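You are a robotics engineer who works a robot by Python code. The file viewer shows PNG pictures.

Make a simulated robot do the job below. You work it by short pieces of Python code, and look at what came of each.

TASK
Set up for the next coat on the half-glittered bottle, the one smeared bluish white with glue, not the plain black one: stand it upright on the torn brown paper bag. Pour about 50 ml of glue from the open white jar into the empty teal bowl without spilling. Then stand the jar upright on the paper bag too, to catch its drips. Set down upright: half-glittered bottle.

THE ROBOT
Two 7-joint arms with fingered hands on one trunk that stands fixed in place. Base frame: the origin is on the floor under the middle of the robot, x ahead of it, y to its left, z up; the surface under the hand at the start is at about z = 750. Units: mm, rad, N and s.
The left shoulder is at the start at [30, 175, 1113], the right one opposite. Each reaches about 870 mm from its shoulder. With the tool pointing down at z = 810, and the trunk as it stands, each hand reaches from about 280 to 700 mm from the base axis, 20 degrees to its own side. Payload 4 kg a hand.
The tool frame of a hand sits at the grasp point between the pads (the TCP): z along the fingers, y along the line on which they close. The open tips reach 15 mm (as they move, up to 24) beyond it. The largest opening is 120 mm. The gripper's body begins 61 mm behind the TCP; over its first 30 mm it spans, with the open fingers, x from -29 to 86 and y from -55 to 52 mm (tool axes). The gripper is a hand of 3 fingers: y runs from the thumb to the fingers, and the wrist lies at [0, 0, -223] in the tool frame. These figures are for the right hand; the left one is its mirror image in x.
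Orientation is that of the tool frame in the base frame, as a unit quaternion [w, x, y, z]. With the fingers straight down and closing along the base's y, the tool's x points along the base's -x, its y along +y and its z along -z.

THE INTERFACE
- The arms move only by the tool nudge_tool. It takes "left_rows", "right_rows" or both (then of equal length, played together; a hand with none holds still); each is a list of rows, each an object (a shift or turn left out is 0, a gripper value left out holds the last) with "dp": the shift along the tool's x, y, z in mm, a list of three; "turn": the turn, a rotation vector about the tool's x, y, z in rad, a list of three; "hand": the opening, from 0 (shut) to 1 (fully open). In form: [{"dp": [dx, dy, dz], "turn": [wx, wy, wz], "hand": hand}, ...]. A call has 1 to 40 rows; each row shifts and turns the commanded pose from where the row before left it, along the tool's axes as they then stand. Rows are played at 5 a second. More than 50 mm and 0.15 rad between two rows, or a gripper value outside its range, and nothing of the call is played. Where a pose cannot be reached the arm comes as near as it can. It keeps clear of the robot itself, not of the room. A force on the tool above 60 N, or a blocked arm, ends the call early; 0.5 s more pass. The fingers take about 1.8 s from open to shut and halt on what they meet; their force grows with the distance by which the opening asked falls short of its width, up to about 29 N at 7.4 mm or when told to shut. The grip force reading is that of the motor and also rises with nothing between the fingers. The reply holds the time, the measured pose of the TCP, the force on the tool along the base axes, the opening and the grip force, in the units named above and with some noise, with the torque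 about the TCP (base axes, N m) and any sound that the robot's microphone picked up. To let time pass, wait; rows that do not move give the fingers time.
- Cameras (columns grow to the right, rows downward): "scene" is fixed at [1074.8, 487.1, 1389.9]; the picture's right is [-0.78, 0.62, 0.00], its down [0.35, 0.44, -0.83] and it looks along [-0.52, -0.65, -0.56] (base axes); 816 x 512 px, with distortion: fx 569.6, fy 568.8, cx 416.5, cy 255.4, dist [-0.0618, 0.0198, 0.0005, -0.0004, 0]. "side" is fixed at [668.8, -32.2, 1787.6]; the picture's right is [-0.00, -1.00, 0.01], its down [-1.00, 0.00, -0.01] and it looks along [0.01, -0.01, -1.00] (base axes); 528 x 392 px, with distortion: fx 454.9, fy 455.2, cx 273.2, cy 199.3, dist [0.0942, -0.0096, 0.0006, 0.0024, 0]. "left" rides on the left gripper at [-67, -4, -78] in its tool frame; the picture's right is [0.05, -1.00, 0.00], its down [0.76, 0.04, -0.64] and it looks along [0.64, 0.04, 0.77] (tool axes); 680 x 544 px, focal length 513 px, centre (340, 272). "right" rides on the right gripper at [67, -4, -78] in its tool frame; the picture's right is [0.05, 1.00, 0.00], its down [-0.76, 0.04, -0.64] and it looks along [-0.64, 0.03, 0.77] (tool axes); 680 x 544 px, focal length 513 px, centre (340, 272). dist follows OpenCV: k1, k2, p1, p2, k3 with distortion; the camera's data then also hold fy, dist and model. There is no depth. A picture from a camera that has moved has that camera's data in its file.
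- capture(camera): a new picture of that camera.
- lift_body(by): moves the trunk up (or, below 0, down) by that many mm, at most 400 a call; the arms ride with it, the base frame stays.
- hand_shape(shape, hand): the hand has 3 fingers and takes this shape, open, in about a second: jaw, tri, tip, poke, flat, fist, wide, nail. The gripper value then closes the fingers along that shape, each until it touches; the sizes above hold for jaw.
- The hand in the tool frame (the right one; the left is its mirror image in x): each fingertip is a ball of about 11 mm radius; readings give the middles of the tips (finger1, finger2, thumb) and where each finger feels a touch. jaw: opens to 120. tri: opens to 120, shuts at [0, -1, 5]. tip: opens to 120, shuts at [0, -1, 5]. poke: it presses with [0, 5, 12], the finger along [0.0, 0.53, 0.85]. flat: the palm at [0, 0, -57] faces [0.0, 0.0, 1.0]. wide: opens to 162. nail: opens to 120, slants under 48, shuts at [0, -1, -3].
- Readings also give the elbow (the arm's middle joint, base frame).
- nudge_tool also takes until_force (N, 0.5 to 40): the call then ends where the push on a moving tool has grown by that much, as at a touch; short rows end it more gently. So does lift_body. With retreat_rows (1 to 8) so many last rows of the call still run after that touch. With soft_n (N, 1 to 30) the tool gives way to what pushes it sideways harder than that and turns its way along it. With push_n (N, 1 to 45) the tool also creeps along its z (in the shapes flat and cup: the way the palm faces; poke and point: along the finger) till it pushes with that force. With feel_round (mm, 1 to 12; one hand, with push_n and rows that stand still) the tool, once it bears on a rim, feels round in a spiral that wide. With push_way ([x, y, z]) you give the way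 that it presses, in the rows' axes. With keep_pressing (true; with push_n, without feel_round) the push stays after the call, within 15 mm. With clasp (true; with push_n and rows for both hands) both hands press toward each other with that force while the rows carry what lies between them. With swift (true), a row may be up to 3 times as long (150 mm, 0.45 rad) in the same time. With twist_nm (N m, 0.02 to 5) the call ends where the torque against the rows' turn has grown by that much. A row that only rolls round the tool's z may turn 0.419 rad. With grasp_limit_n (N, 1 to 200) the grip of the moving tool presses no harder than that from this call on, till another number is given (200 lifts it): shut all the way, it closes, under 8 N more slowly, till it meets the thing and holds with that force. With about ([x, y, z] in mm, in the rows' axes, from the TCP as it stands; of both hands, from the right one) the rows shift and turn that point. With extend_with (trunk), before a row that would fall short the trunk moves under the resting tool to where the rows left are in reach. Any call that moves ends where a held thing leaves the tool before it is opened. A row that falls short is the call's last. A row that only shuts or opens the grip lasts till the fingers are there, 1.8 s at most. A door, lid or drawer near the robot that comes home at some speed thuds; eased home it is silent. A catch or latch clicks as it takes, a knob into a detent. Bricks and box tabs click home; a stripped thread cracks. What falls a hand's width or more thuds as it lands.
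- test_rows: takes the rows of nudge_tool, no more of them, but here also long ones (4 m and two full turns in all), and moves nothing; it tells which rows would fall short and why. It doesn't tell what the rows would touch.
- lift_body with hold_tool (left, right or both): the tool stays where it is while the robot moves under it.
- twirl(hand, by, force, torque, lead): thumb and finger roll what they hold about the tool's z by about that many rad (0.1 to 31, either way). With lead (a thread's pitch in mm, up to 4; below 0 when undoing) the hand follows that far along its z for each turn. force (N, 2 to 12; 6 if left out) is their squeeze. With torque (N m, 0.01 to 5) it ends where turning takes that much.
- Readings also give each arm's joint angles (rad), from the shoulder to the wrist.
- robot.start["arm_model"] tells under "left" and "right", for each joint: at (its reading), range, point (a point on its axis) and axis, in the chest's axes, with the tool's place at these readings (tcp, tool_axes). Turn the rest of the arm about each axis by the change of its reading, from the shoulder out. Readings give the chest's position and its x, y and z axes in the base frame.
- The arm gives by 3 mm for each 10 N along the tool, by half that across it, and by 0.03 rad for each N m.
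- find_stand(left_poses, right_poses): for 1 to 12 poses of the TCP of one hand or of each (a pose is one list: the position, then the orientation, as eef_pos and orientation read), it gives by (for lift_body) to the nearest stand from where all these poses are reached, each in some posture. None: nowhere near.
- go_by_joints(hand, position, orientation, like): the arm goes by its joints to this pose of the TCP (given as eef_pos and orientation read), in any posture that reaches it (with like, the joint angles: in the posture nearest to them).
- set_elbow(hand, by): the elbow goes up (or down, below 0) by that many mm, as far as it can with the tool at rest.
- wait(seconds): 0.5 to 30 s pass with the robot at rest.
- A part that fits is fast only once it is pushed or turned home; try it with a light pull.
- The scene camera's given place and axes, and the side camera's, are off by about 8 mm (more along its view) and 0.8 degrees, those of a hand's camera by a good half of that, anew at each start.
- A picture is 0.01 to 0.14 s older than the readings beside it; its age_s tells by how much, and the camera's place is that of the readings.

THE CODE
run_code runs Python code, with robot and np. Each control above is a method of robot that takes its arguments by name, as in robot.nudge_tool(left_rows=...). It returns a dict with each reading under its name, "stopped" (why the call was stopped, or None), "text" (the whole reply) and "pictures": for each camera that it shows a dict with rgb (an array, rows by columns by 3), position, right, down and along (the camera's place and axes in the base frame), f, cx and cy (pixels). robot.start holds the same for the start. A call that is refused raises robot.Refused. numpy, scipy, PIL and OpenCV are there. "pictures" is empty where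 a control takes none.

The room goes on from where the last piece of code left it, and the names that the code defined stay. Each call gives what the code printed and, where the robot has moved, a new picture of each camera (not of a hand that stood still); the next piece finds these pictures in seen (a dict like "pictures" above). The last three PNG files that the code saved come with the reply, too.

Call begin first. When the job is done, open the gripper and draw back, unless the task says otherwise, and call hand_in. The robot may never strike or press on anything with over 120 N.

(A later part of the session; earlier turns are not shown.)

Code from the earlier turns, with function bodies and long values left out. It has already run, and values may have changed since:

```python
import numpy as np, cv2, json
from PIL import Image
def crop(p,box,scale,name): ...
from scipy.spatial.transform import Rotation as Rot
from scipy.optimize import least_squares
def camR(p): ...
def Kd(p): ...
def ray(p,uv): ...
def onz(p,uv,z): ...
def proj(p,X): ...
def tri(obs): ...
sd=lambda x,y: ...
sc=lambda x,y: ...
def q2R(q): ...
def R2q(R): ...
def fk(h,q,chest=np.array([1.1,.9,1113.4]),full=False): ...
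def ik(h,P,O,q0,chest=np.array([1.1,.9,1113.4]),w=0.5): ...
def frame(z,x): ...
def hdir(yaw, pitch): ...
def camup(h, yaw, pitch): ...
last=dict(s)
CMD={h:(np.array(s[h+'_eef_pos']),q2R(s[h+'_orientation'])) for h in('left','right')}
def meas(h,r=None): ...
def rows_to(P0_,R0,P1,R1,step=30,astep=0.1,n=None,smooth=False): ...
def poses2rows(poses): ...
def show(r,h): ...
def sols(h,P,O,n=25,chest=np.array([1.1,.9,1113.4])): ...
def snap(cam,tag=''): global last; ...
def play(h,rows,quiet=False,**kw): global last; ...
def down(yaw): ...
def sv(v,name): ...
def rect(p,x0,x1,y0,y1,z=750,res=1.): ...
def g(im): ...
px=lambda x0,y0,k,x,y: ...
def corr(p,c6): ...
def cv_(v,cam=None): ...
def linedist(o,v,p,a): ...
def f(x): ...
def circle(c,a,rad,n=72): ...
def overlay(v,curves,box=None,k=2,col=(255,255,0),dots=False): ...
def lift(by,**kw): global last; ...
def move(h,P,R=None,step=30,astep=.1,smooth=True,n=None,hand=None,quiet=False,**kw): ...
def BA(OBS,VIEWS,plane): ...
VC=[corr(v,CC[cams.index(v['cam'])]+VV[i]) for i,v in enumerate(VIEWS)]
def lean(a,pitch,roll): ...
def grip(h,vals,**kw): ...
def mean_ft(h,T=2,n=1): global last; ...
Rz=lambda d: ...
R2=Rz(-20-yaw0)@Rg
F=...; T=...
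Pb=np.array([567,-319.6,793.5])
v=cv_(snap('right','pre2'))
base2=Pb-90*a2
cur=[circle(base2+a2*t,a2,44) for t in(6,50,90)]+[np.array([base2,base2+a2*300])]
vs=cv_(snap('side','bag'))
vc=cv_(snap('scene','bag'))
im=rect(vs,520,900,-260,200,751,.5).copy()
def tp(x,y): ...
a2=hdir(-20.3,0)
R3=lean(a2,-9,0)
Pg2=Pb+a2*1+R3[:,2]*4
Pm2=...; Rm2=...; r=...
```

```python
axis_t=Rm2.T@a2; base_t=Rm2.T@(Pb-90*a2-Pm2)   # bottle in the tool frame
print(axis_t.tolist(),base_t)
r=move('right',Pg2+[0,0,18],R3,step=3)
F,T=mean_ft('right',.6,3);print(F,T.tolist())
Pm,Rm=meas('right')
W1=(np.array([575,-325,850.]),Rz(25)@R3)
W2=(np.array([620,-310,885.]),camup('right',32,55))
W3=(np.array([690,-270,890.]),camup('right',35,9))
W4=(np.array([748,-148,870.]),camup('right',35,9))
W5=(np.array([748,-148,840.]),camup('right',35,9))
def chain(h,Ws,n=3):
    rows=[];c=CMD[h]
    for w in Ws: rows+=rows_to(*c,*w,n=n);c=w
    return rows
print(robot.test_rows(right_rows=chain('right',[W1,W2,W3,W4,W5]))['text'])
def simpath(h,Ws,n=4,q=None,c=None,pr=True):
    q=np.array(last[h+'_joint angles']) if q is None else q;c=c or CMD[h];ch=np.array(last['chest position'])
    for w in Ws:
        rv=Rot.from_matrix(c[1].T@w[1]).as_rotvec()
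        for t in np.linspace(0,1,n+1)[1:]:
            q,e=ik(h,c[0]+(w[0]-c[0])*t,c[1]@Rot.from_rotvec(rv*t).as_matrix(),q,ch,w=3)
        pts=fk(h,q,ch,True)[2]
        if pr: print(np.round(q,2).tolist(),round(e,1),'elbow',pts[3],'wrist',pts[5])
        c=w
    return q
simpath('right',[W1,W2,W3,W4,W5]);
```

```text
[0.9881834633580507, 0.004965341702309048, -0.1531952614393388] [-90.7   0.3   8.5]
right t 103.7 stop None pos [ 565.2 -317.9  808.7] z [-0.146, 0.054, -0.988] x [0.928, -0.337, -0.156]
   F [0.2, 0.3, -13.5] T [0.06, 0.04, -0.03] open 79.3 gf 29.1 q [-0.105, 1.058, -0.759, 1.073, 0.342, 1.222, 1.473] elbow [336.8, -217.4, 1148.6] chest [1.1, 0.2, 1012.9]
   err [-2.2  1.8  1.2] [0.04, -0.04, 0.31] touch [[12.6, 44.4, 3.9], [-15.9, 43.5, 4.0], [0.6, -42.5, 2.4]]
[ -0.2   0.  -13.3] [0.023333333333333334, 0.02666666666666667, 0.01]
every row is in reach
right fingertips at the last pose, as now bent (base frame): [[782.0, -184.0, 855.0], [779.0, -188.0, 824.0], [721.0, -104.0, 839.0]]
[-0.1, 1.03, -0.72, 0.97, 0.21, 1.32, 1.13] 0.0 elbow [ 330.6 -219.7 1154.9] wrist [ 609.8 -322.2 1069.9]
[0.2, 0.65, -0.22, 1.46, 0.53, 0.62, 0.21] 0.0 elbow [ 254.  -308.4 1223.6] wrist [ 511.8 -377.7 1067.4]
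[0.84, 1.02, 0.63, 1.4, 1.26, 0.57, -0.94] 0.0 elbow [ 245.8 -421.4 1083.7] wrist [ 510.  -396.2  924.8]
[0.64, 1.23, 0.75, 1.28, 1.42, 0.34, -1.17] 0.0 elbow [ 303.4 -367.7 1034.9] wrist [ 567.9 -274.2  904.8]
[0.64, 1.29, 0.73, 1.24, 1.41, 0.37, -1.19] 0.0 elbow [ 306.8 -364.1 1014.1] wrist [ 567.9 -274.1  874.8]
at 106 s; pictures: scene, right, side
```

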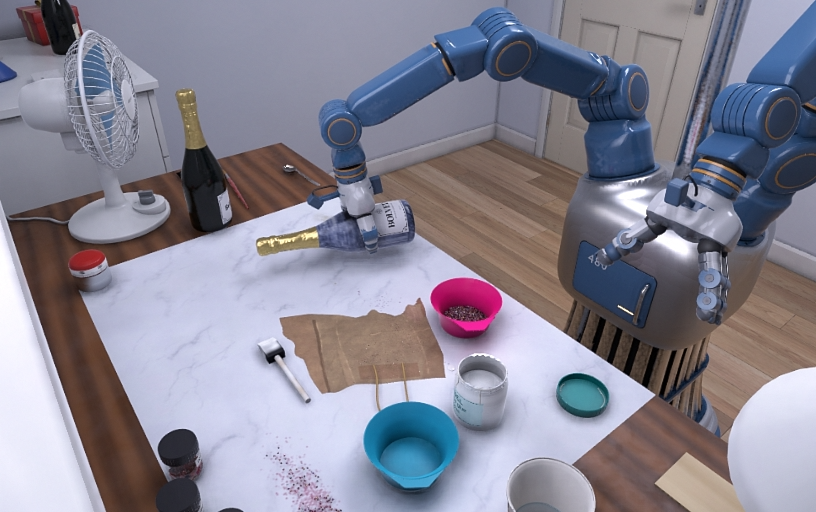

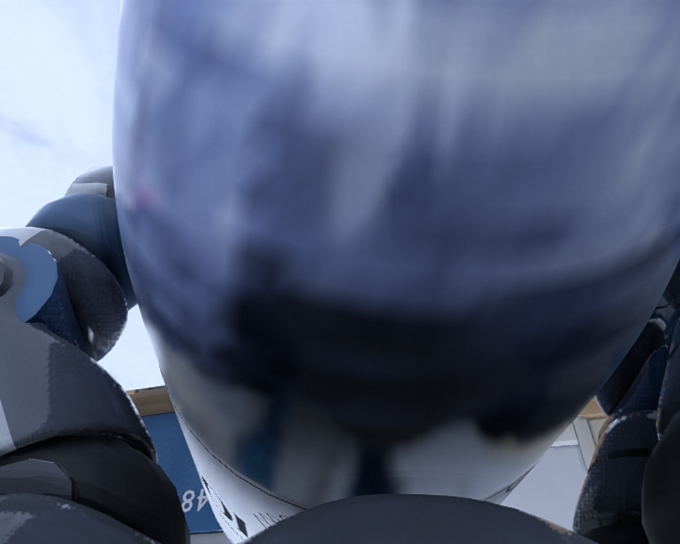

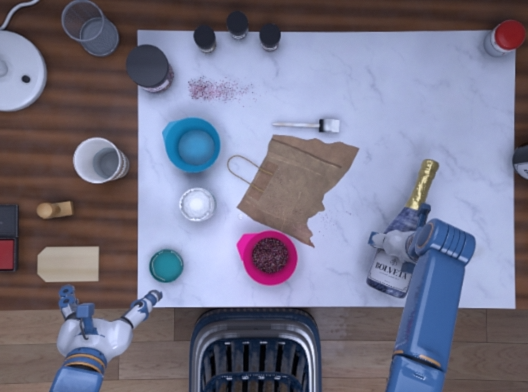

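```python
W2=(np.array([620,-310,880.]),camup('right',38,55))
W3=(np.array([690,-270,880.]),camup('right',42,9))
move('right',*W1,step=12,astep=.05)
r=move('right',*W2,step=12,astep=.05)
if not r['stopped'] and r['right_contact_force'][2]<-11: r=move('right',*W3,step=12,astep=.05)
F,T=mean_ft('right',.6,3);print(F,T.tolist())
def bottle_ov(name='a.png'):
    Pm,Rm=meas('right');b=Pm+Rm@base_t;a=Rm@axis_t;print('base',b,'axis',np.round(a,3).tolist())
    cur=[circle(b+a*t,a,44) for t in(6,100)]+[np.array([b,b+a*298]),circle(b+a*292,a,17)]
    vs=cv_(snap('side'));vc=cv_(snap('scene'))
    u=proj(vs,b+a*130)[0].astype(int);w=proj(vc,b+a*130)[0].astype(int)
    Image.fromarray(np.hstack([overlay(vs,cur,(u[0]-60,u[1]-75,u[0]+60,u[1]+75),6),overlay(vc,cur,(w[0]-80,w[1]-112,w[0]+80,w[1]+113),4)])).save(name)
    return vs,vc
vs,vc=bottle_ov()
```

```text
right t 108.7 stop None pos [ 574.3 -323.7  849.6] z [-0.155, -0.01, -0.988] x [0.985, 0.077, -0.156]
   F [-0.4, -0.4, -12.9] T [0.01, 0.07, -0.01] open 79.3 gf 29.1 q [-0.106, 1.019, -0.71, 0.981, 0.208, 1.314, 1.134] elbow [328.4, -220.5, 1160.3] chest [1.1, 0.3, 1012.9]
   err [-0.7  1.3 -0.4] [0.12, -0.04, -0.22] touch [[12.5, 44.0, 4.5], [-14.5, 44.1, 3.5], [0.3, -42.0, 2.5]]
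right t 114.7 stop None pos [ 617.9 -308.8  880.4] z [0.454, 0.351, -0.819] x [0.646, 0.502, 0.574]
   F [-0.8, 0.2, -12.9] T [-0.01, -0.01, 0.0] open 79.3 gf 29.2 q [0.237, 0.672, -0.188, 1.419, 0.522, 0.689, 0.122] elbow [256.5, -314.1, 1217.7] chest [1.0, 0.2, 1012.9]
   err [-2.1  1.2  0.4] [-0.02, -0.08, -0.2] touch [[11.2, 43.4, 3.9], [-15.5, 43.7, 3.3], [-0.4, -41.5, 1.1]]
right t 120.3 stop None pos [ 689.9 -269.8  878.9] z [0.734, 0.661, -0.159] x [0.12, 0.105, 0.987]
   F [-0.5, 0.5, -13.0] T [0.03, -0.04, 0.01] open 77.9 gf 28.9 q [0.737, 1.026, 0.456, 1.271, 1.164, 0.771, -0.782] elbow [266.1, -404.4, 1084.2] chest [1.4, -1.0, 1011.0]
   err [-0.1  0.2 -1.1] [-0.01, 0.2, -0.02] touch [[11.8, 42.5, 3.2], [-15.5, 44.3, 3.9], [0.5, -42.2, 2.6]]
[  0.3   0.1 -13.6] [0.06666666666666667, -0.043333333333333335, -0.01]
base [ 685.4 -273.9  788. ] axis [0.01, -0.002, 1.0]
at 122 s; pictures: scene, right, side, a.png
```

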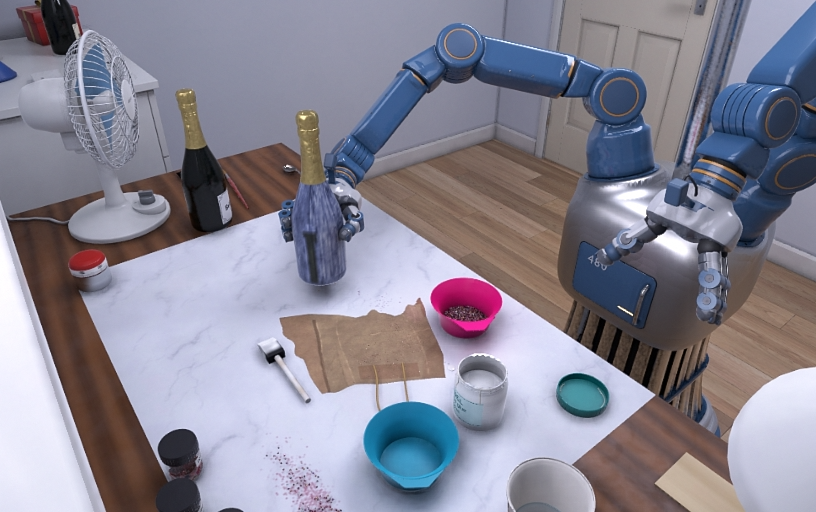

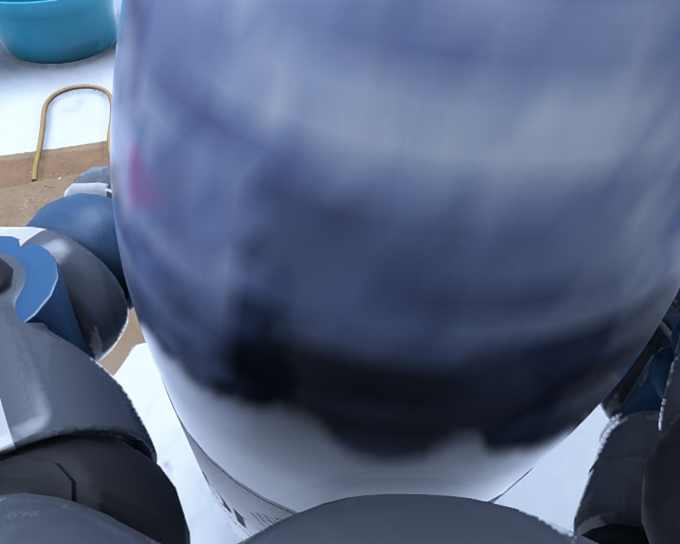

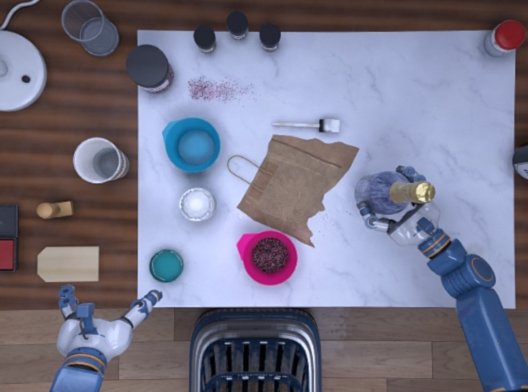

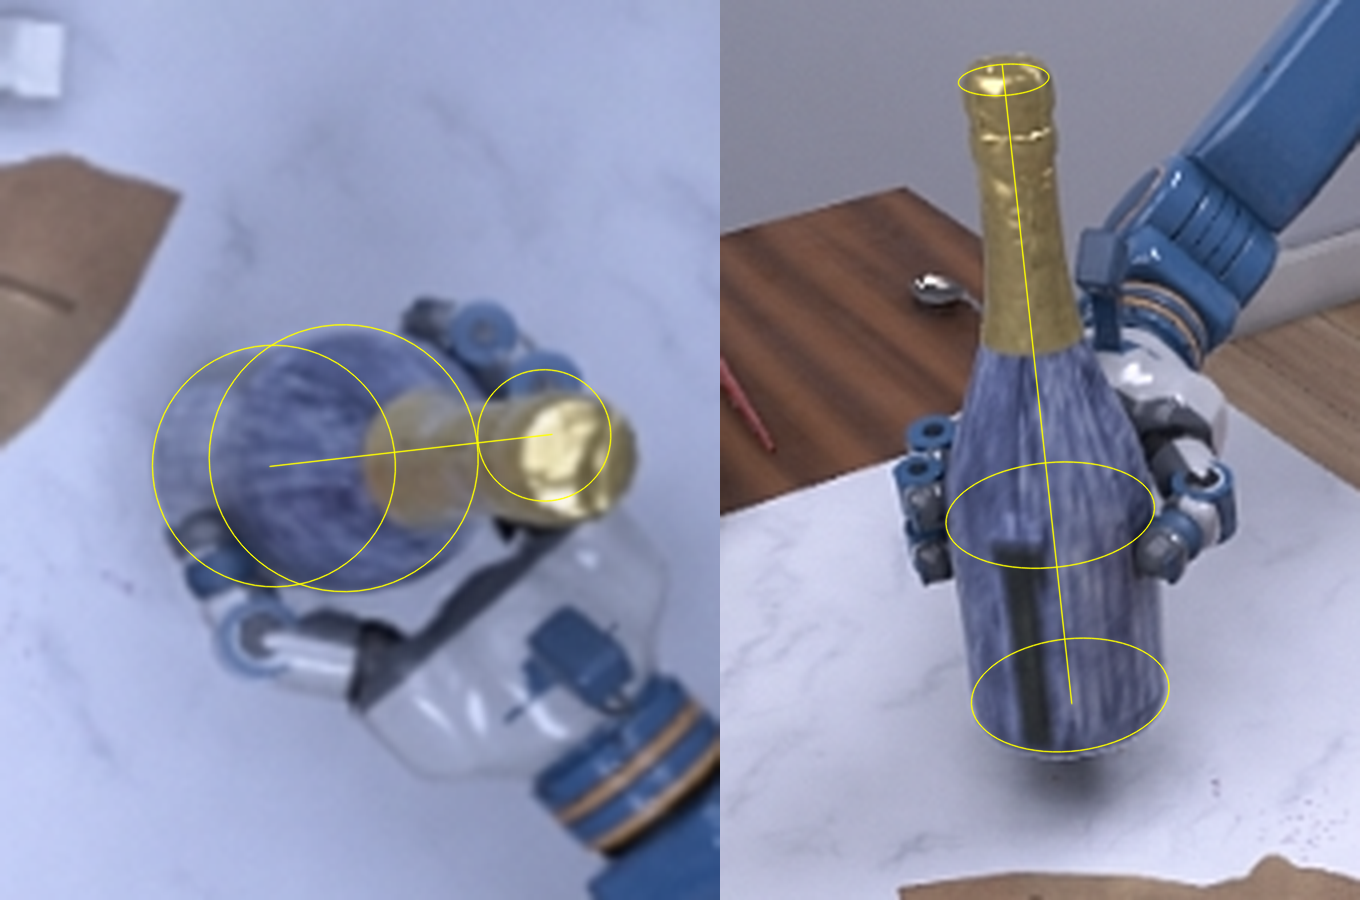

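```python
Pm,Rm=meas('right');b=Pm+Rm@base_t;a=Rm@axis_t
u=proj(vs,b+a*130)[0].astype(int);w=proj(vc,b+a*130)[0].astype(int)
top=tri([(vs,px(u[0]-60,u[1]-75,6,568,455)),(vc,px(w[0]-80,w[1]-112,4,1008-720,76))]);print(top)
mid=b+a*91+[-1,-1,0]
a_act=(top[0]-mid);a_act/=np.linalg.norm(a_act);print(a_act.tolist())
axis_t=Rm.T@a_act;base_t=Rm.T@(mid-a_act*91-Pm)
fix=Rot.from_rotvec(np.cross(a_act,[0,0,1])*.85).as_matrix()
R4=fix@CMD['right'][1]
tgt=np.array([748,-148,751.])
P4=tgt-R4@base_t;print(P4)
r=move('right',P4+[0,0,25],R4,step=12,astep=.05)
vs,vc=bottle_ov()
```

```text
(array([ 683.1, -281.2, 1078.5]), [array([-0. ,  0.1]), array([-0.1, -0. ])])
[-0.01091776690056018, -0.03042238843798886, 0.999477503822689]
[ 752.1 -143.1  841.7]
right t 126.7 stop None pos [ 751.  -140.6  867.3] z [0.734, 0.654, -0.182] x [0.128, 0.13, 0.983]
   F [0.3, 0.3, -13.1] T [0.07, -0.09, 0.02] open 77.1 gf 29.4 q [0.511, 1.187, 0.518, 1.148, 1.232, 0.538, -0.843] elbow [318.1, -340.3, 1053.4] chest [1.5, -0.9, 1011.0]
   err [-1.1  2.5  0.6] [-0.03, 0.13, -0.19] touch [[12.9, 42.8, 3.3], [-14.9, 43.6, 4.2], [0.4, -42.4, 1.2]]
base [ 746.7 -145.5  776.6] axis [-0.003, -0.003, 1.0]
at 127 s; pictures: scene, right, side, a.png
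```

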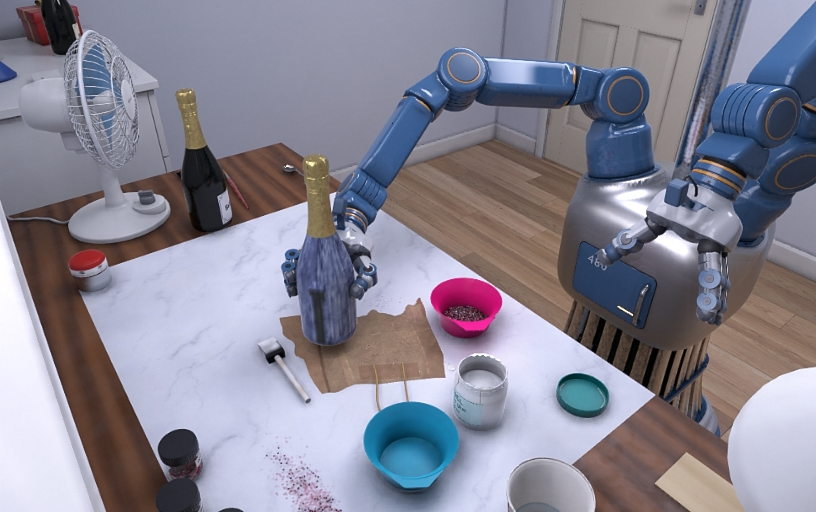

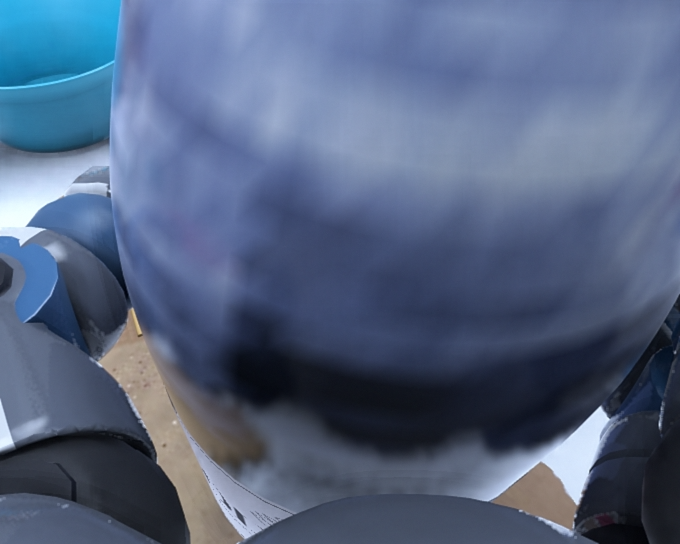

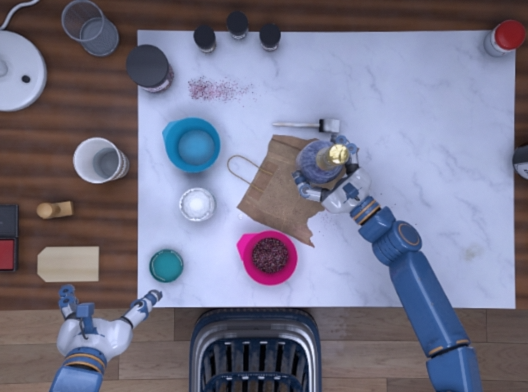

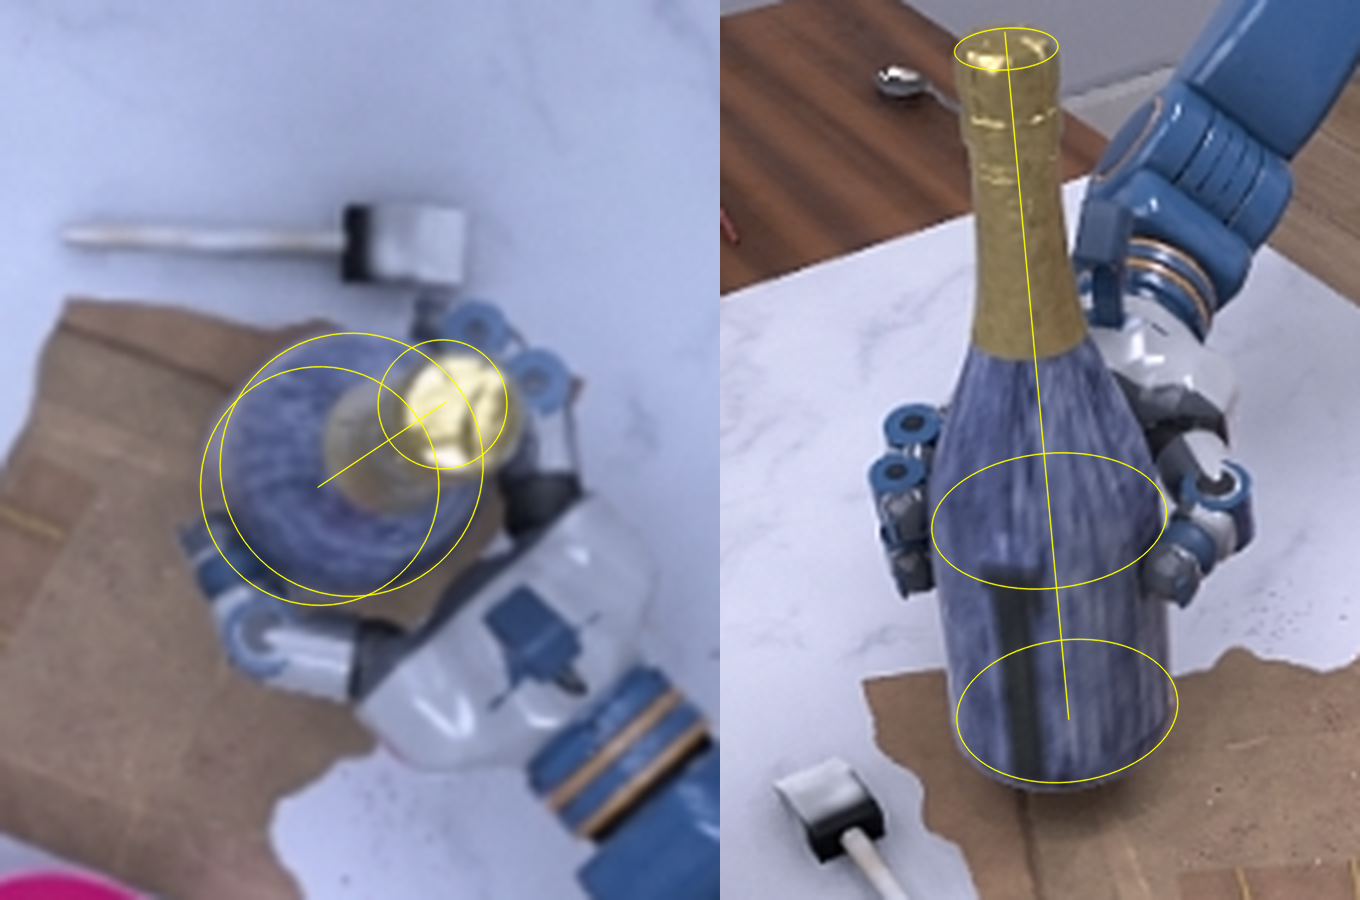

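```python
move('right',P4+[0,0,9],R4,step=4,quiet=True)
r=move('right',P4+[0,0,-8],R4,step=1,smooth=False,until_force=9)
F,T=mean_ft('right',.6,2);print(F,T.tolist(),meas('right')[0])
for i in range(4):
    if F[2]>-2.5: break
    move('right',CMD['right'][0]+[0,0,-1.2],R4,step=.6,smooth=False,quiet=True)
    F,T=mean_ft('right',.6,2);print(F,T.tolist(),meas('right')[0])
vs,vc=bottle_ov()
```

```text
right t 131.4 stop stopped in row 12 (right hand): the force on the tool changed by as much as was asked; the commanded pose now lies on the row's line, as far along as the tool got pos [ 750.6 -141.5  843.5] z [0.735, 0.653, -0.182] x [0.129, 0.129, 0.983]
   F [2.7, 0.4, -6.8] T [0.08, 0.08, 0.0] open 76.9 gf 29.5 q [0.518, 1.239, 0.515, 1.115, 1.225, 0.55, -0.864] elbow [321.3, -339.1, 1038.6] chest [1.1, -0.7, 1011.0]
   err [-1.5  1.6  0. ] [0.04, 0.16, -0.27] touch [[13.9, 43.3, 2.9], [-14.1, 43.6, 3.2], [-0.4, -42.4, 2.5]]
[ 1.4  0.6 -7. ] [0.035, 0.035, -0.03] [ 750.6 -141.5  843.7]
[ 0.2  1.6 -5.9] [0.009999999999999998, 0.03, -0.015] [ 750.8 -141.7  843.7]
[-0.4  2.5 -1. ] [0.055, 0.055, -0.035] [ 750.9 -141.7  843.2]
base [ 746.8 -146.5  752.5] axis [-0.006, -0.004, 1.0]
at 137 s; pictures: scene, right, side, a.png
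```

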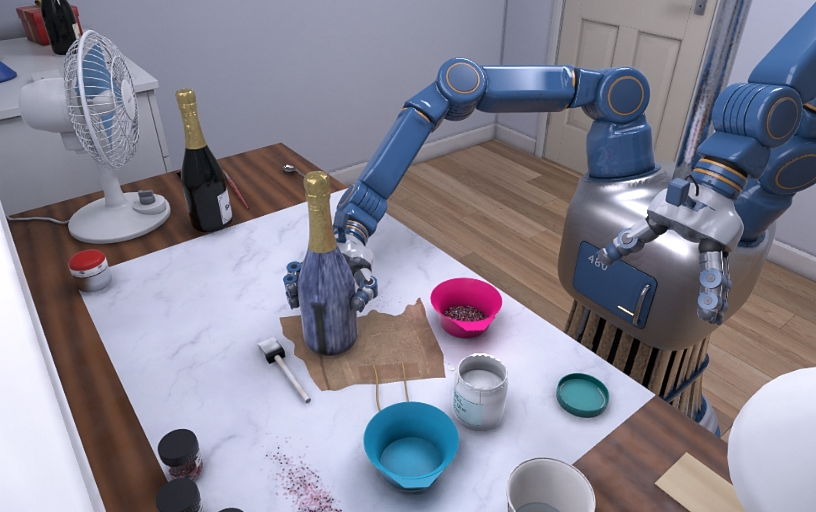

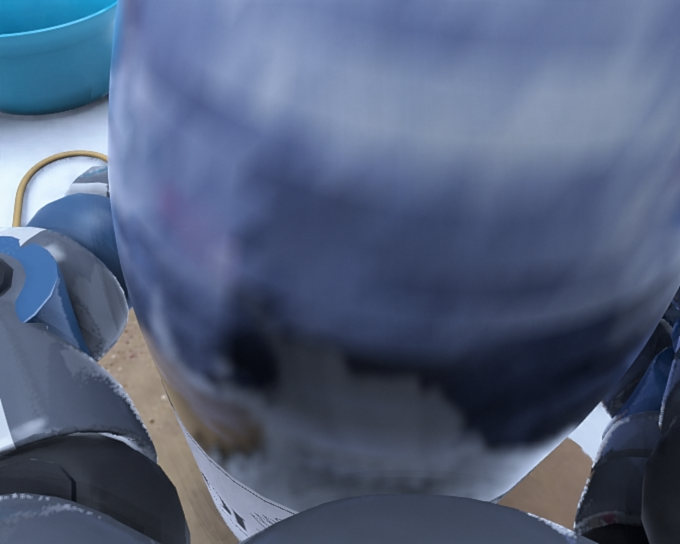

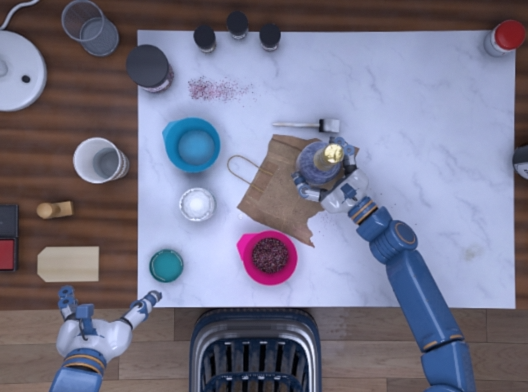

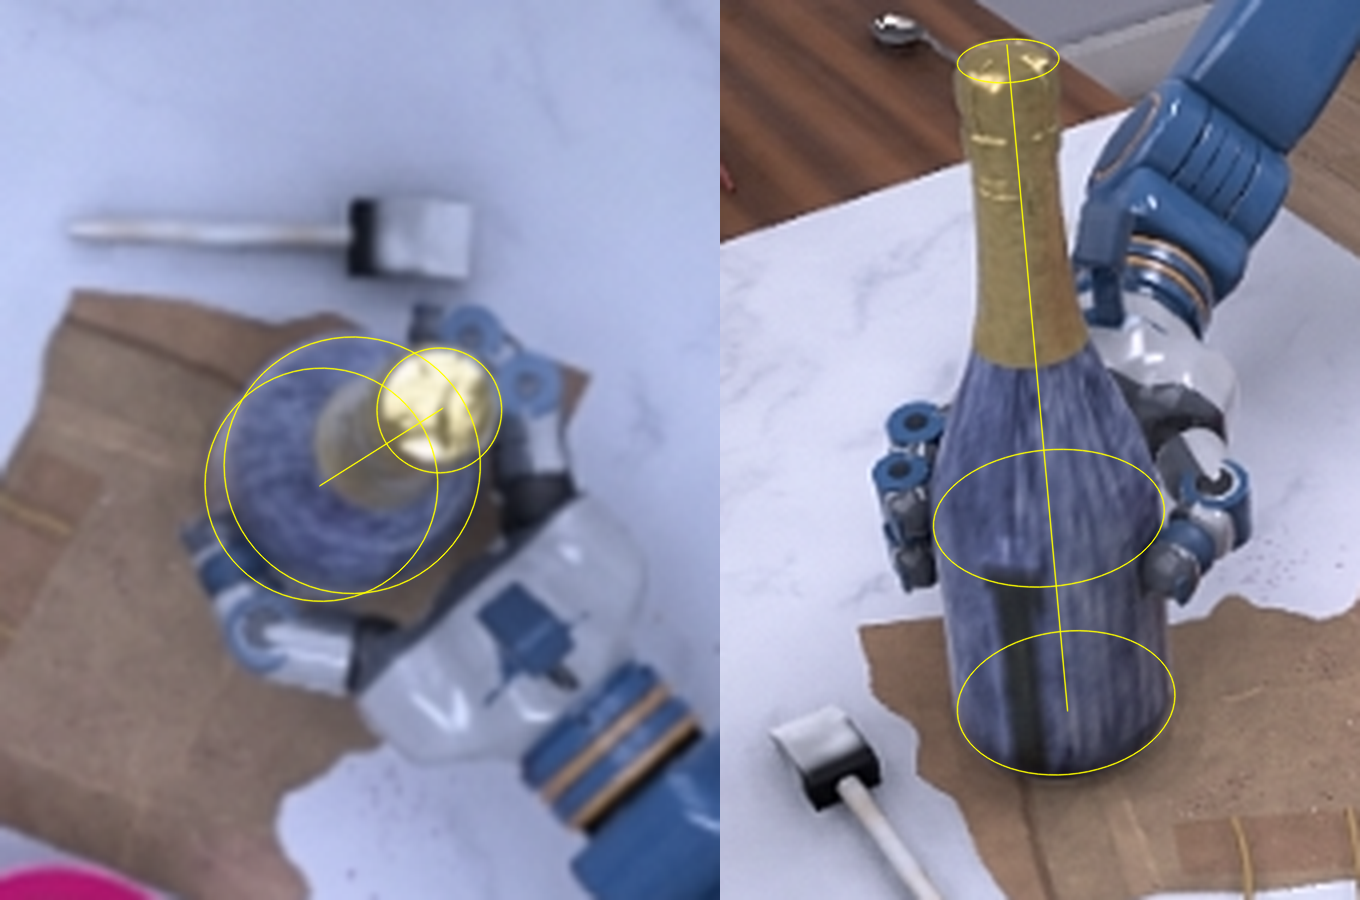

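```python
r=grip('right',[.60,.62,.64,.66,.68,.70,.72,.74,.77,.8,.85,.9,1,1,1])
F,T=mean_ft('right',1,1);print(F,last.get('right_touch'))
if not last.get('right_touch'):
    r=move('right',CMD['right'][0]-hdir(42,0)*105+[0,0,12],R4,step=5,smooth=False,until_force=3)
```

```text
right t 142.0 stop None pos [ 751.4 -142.2  841.2] z [0.735, 0.654, -0.181] x [0.125, 0.132, 0.983]
   F [-0.6, 0.4, 0.2] T [0.01, -0.01, 0.04] open 118.8 gf 0.1 q [0.515, 1.25, 0.51, 1.098, 1.218, 0.557, -0.859] elbow [323.8, -335.3, 1032.8] chest [0.7, 0.2, 1012.0]
   tips [[14.7, 71.3, 3.4], [-15.4, 70.3, 4.0], [-0.3, -71.8, 2.6]] touch None
[-0.2  0.1  0.1] None
right t 147.8 stop None pos [ 673.2 -213.7  852.4] z [0.735, 0.653, -0.18] x [0.125, 0.131, 0.984]
   F [-0.9, 0.1, -0.1] T [-0.01, -0.02, -0.05] open 119.0 gf 0.1 q [0.775, 1.061, 0.576, 1.45, 1.262, 0.602, -1.021] elbow [261.6, -409.3, 1068.5] chest [1.0, -0.1, 1012.6]
   err [-0.9 -0.3 -0.7] [-0.05, -0.05, -0.25] touch None
at 148 s; pictures: scene, right, side
```

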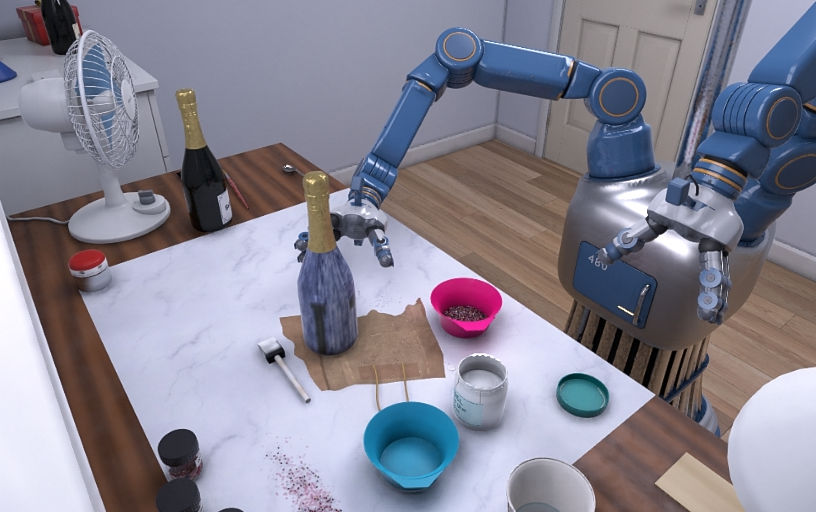

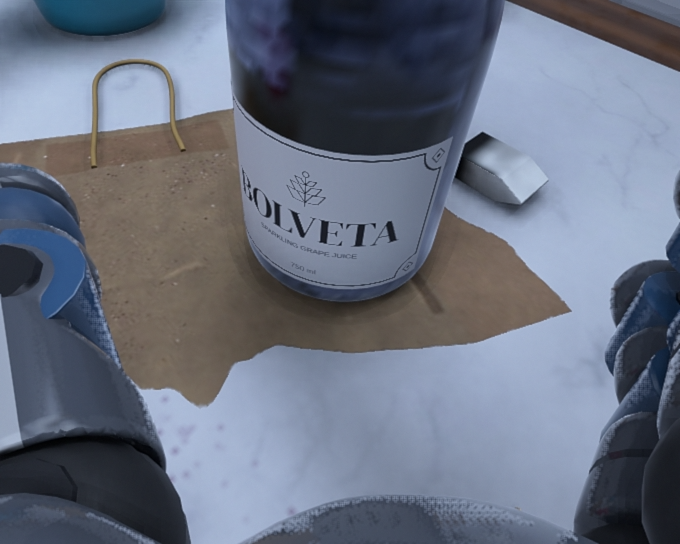

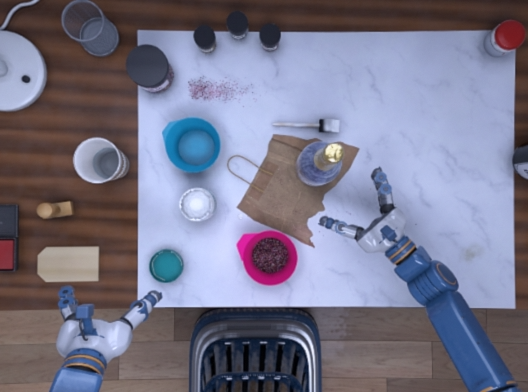

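```python
move('right',[580,-260,940],camup('right',45,15),step=20,quiet=True)
move('right',[570,-60,945],camup('right',50,15),step=20,quiet=True)
move('right',[610,40,920],camup('right',52,15),step=20)
J1=cv_(snap('right','j1'))
move('right',[680,70,930],camup('right',45,22),step=20)
J2=cv_(snap('right','j2'))
crop(J1,(170,60,510,400),3,'a.png')
crop(J2,(100,0,600,400),2.4,'b.png')
```

```text
right t 156.4 stop None pos [610.4  40.8 917. ] z [0.591, 0.765, -0.256] x [0.16, 0.2, 0.967]
   F [-0.2, -0.6, -0.7] T [0.02, -0.03, 0.02] open 119.0 gf 0.0 q [0.398, 0.935, 0.63, 1.815, 2.087, 0.365, -1.663] elbow [302.0, -320.0, 1143.1] chest [1.1, 0.2, 1010.1]
   err [ 0.4  0.8 -3. ] [0.27, 0.06, 0.26] touch None
right t 158.1 stop None pos [678.7  70.5 929.8] z [0.656, 0.656, -0.373] x [0.266, 0.262, 0.928]
   F [0.5, -0.2, -0.1] T [-0.02, -0.03, 0.0] open 119.0 gf 0.1 q [0.129, 0.965, 0.482, 1.529, 2.299, 0.175, -1.63] elbow [319.8, -249.7, 1154.5] chest [1.1, 0.3, 1010.1]
   err [-1.3  0.5 -0.2] [0.17, 0.04, -0.06] touch None
at 158 s; pictures: scene, right, side, a.png, b.png
```

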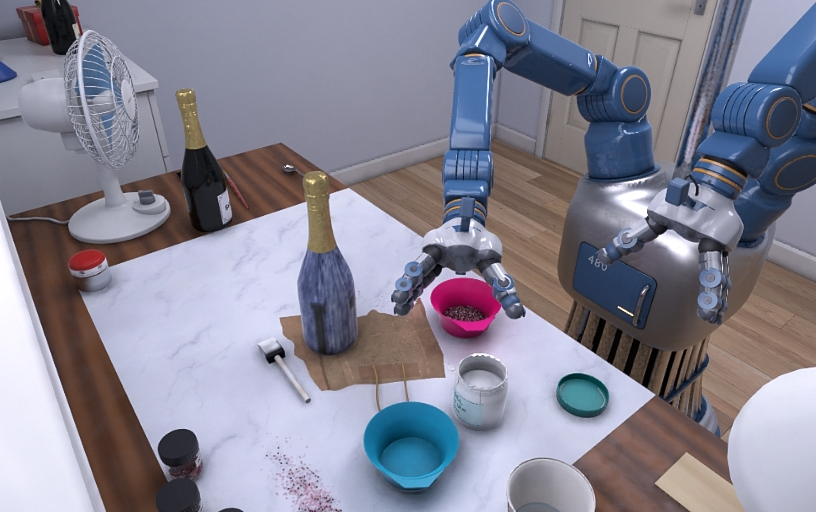

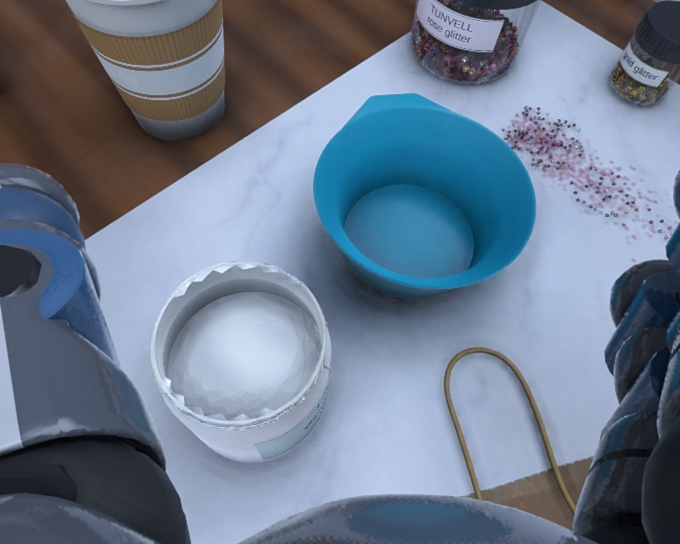

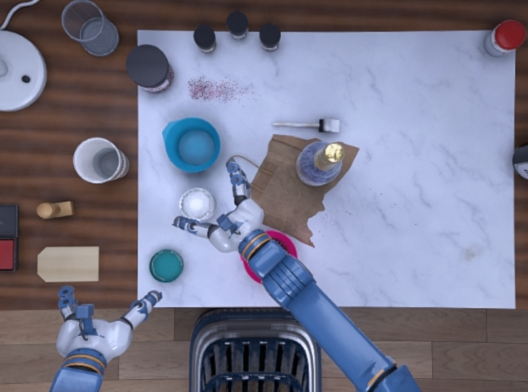

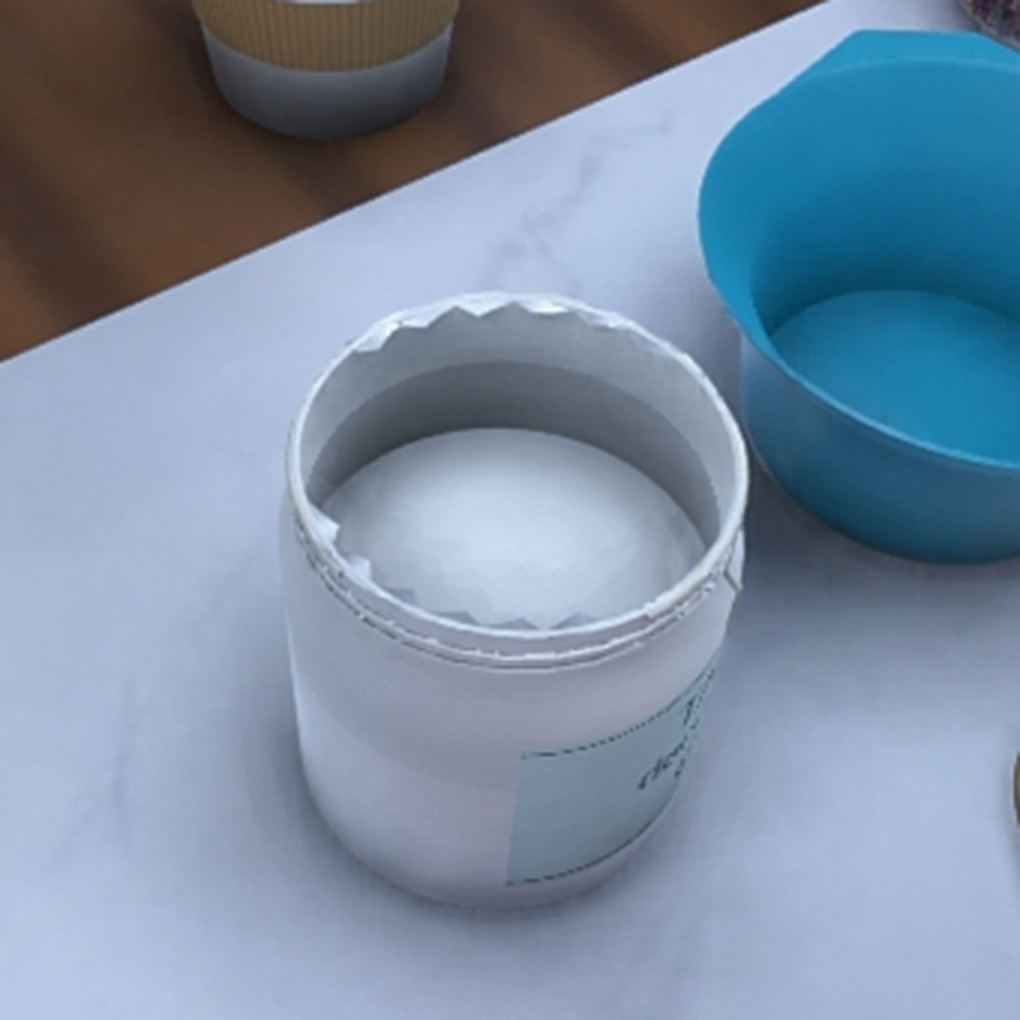

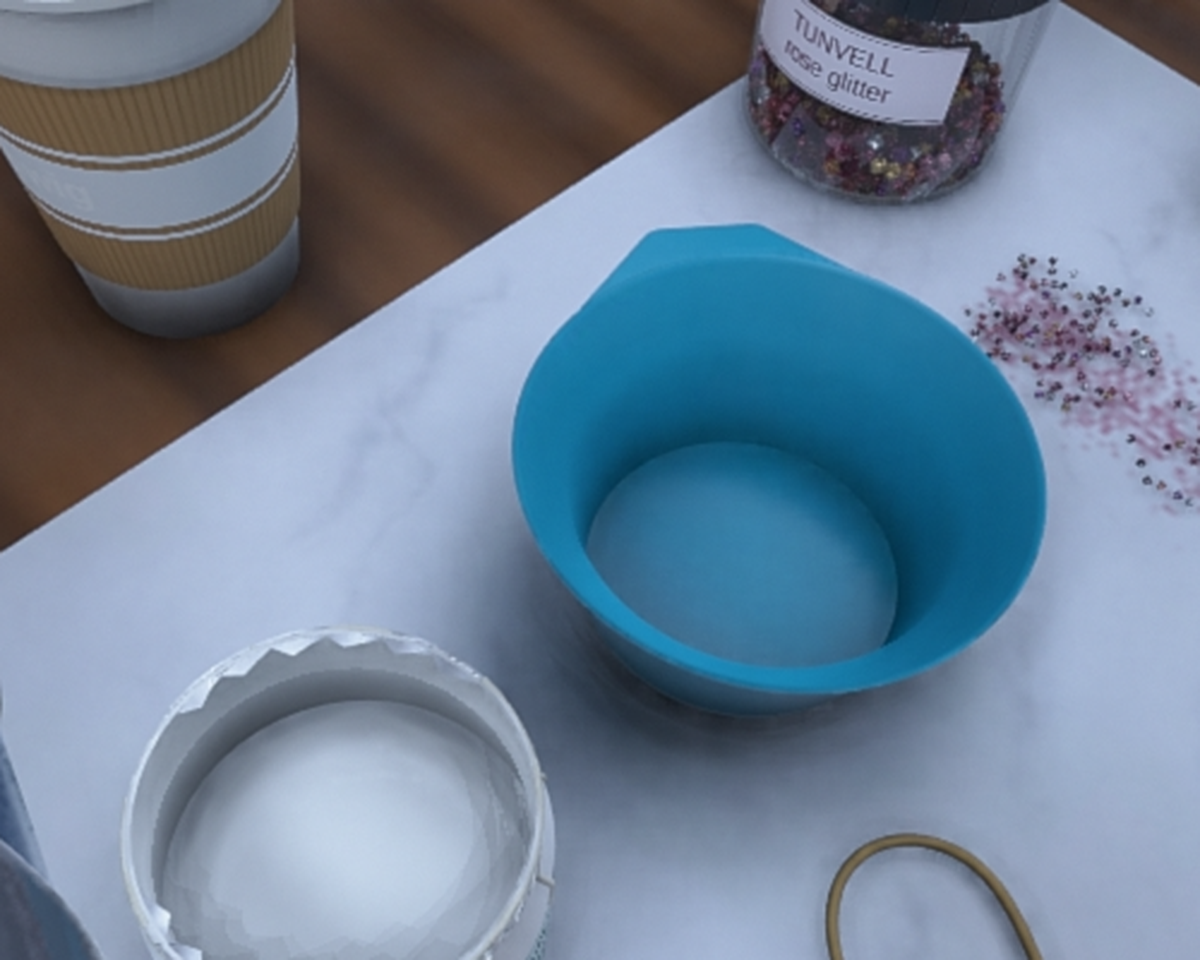

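```python
def fitcirc(obs,x0,fixed={}):
    idx=[i for i in range(4) if i not in fixed]
    def full(x):
        y=np.array(x0,float);y[idx]=x
        for k,v_ in fixed.items(): y[k]=v_
        return y
    def f(x):
        y=full(x);res=[]
        for v,pts in obs:
            c=proj(v,circle([y[0],y[1],y[2]],[0,0,1],y[3],721))
            for p_ in pts:
                d=np.linalg.norm(c-p_,axis=1);k=min(d.argmin(),719);t=c[k+1]-c[k];t/=np.linalg.norm(t)
                e=np.array(p_)-c[k];res.append(e[0]*t[1]-e[1]*t[0])
        return np.array(res)
    r=least_squares(f,np.array(x0,float)[idx],diff_step=1e-4,loss='soft_l1')
    return full(r.x),float(np.sqrt(np.mean(r.fun**2)))
j1=lambda L:[px(170,60,3,*p) for p in L]
j2=lambda L:[px(100,0,2.4,*p) for p in L]
scn=lambda L:[px(180,230,3,*p) for p in L]
rim,e=fitcirc([(J1,j1([(286,470),(400,312),(510,291),(620,315),(705,375),(750,480),(700,582),(540,641),(400,608),(310,530)])),(J2,j2([(122,840),(160,725),(240,652),(335,626),(440,648),(515,715),(545,820)])),(VC[11],[(291,268),(374,186),(457,268),(374,352)]),(VC[0],scn([(833,420),(900,369),(984,428),(915,481)]))],[662,112,838,34]);print('jar rim',rim,e)
GL=[(J1,j1([(325,505),(390,448),(490,428),(600,450),(680,510),(705,550)])),(J2,j2([(163,865),(200,775),(270,722),(370,700),(460,722)])),(VC[0],scn([(845,437),(900,418),(965,450)]))]
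gl,e=fitcirc(GL,[662,112,810,34],{0:rim[0],1:rim[1]});print('glue',gl,e)
print(fitcirc(GL,[662,112,810,34]))
nk,e=fitcirc([(J1,j1([(310,480),(380,392),(500,361),(620,385),(700,455),(719,510)])),(J2,j2([(152,860),(190,755),(270,690),(360,669),(450,690)]))],[662,112,826,32],{0:rim[0],1:rim[1]});print('neck',nk,e)
brim,e=fitcirc([(J2,j2([(512,450),(545,350),(900,290),(1010,385),(1047,495),(1000,620),(900,682),(800,694),(680,670)])),(VC[10],[(366,85),(484,203),(366,321)]),(VC[0],scn([(551,630),(690,515),(837,630)])),(VC[9],[(207,114),(309,215),(207,317)])],[792,122,808,60]);print('bowl rim',brim,e)
FL=[(J2,j2([(585,545),(620,480),(725,441),(830,475),(898,575),(885,645)])),(VC[10],[(296,214),(364,146),(431,214),(364,282)]),(VC[9],[(169,223),(228,164),(287,223),(228,282)]),(J1,j1([(772,335),(820,303),(900,290),(990,305)])),(VC[0],scn([(601,685),(690,621),(786,690)]))]
bfl,e=fitcirc(FL,[792,122,755,40]);print('bowl floor',bfl,e)
cs=lambda y:circle(y[:3],[0,0,1],y[3])
cur=[cs(rim),cs(gl),cs(nk),cs(brim),cs(bfl),cs([rim[0],rim[1],754,36])]
Image.fromarray(overlay(J1,[circle(c[:3],[0,0,1],c[3],120) for c in(rim,gl,nk,brim,bfl,[rim[0],rim[1],754,36],[rim[0],rim[1],810,37])],(170,60,600,400),3,dots=True)).save('a.png')
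Image.fromarray(overlay(VC[0],[circle(c[:3],[0,0,1],c[3],90) for c in(rim,gl,nk,brim,bfl,[rim[0],rim[1],754,36],[rim[0],rim[1],810,37])],(350,335,530,505),6,dots=True)).save('b.png')
```

```text
jar rim [662.4 110.  832.3  33.6] 1.2730121477949512
glue [662.4 110.  797.1  36.3] 1.216952958985006
(array([662.4, 111.3, 797.1,  35.5]), 0.8854083260249562)
neck [662.4 110.  818.5  32.1] 0.9094602992985237
bowl rim [788.8 119.2 805.4  58.6] 1.042626611213871
bowl floor [789.7 120.1 753.4  40.4] 0.9361114862721154
at 158 s; pictures: a.png, b.png
```

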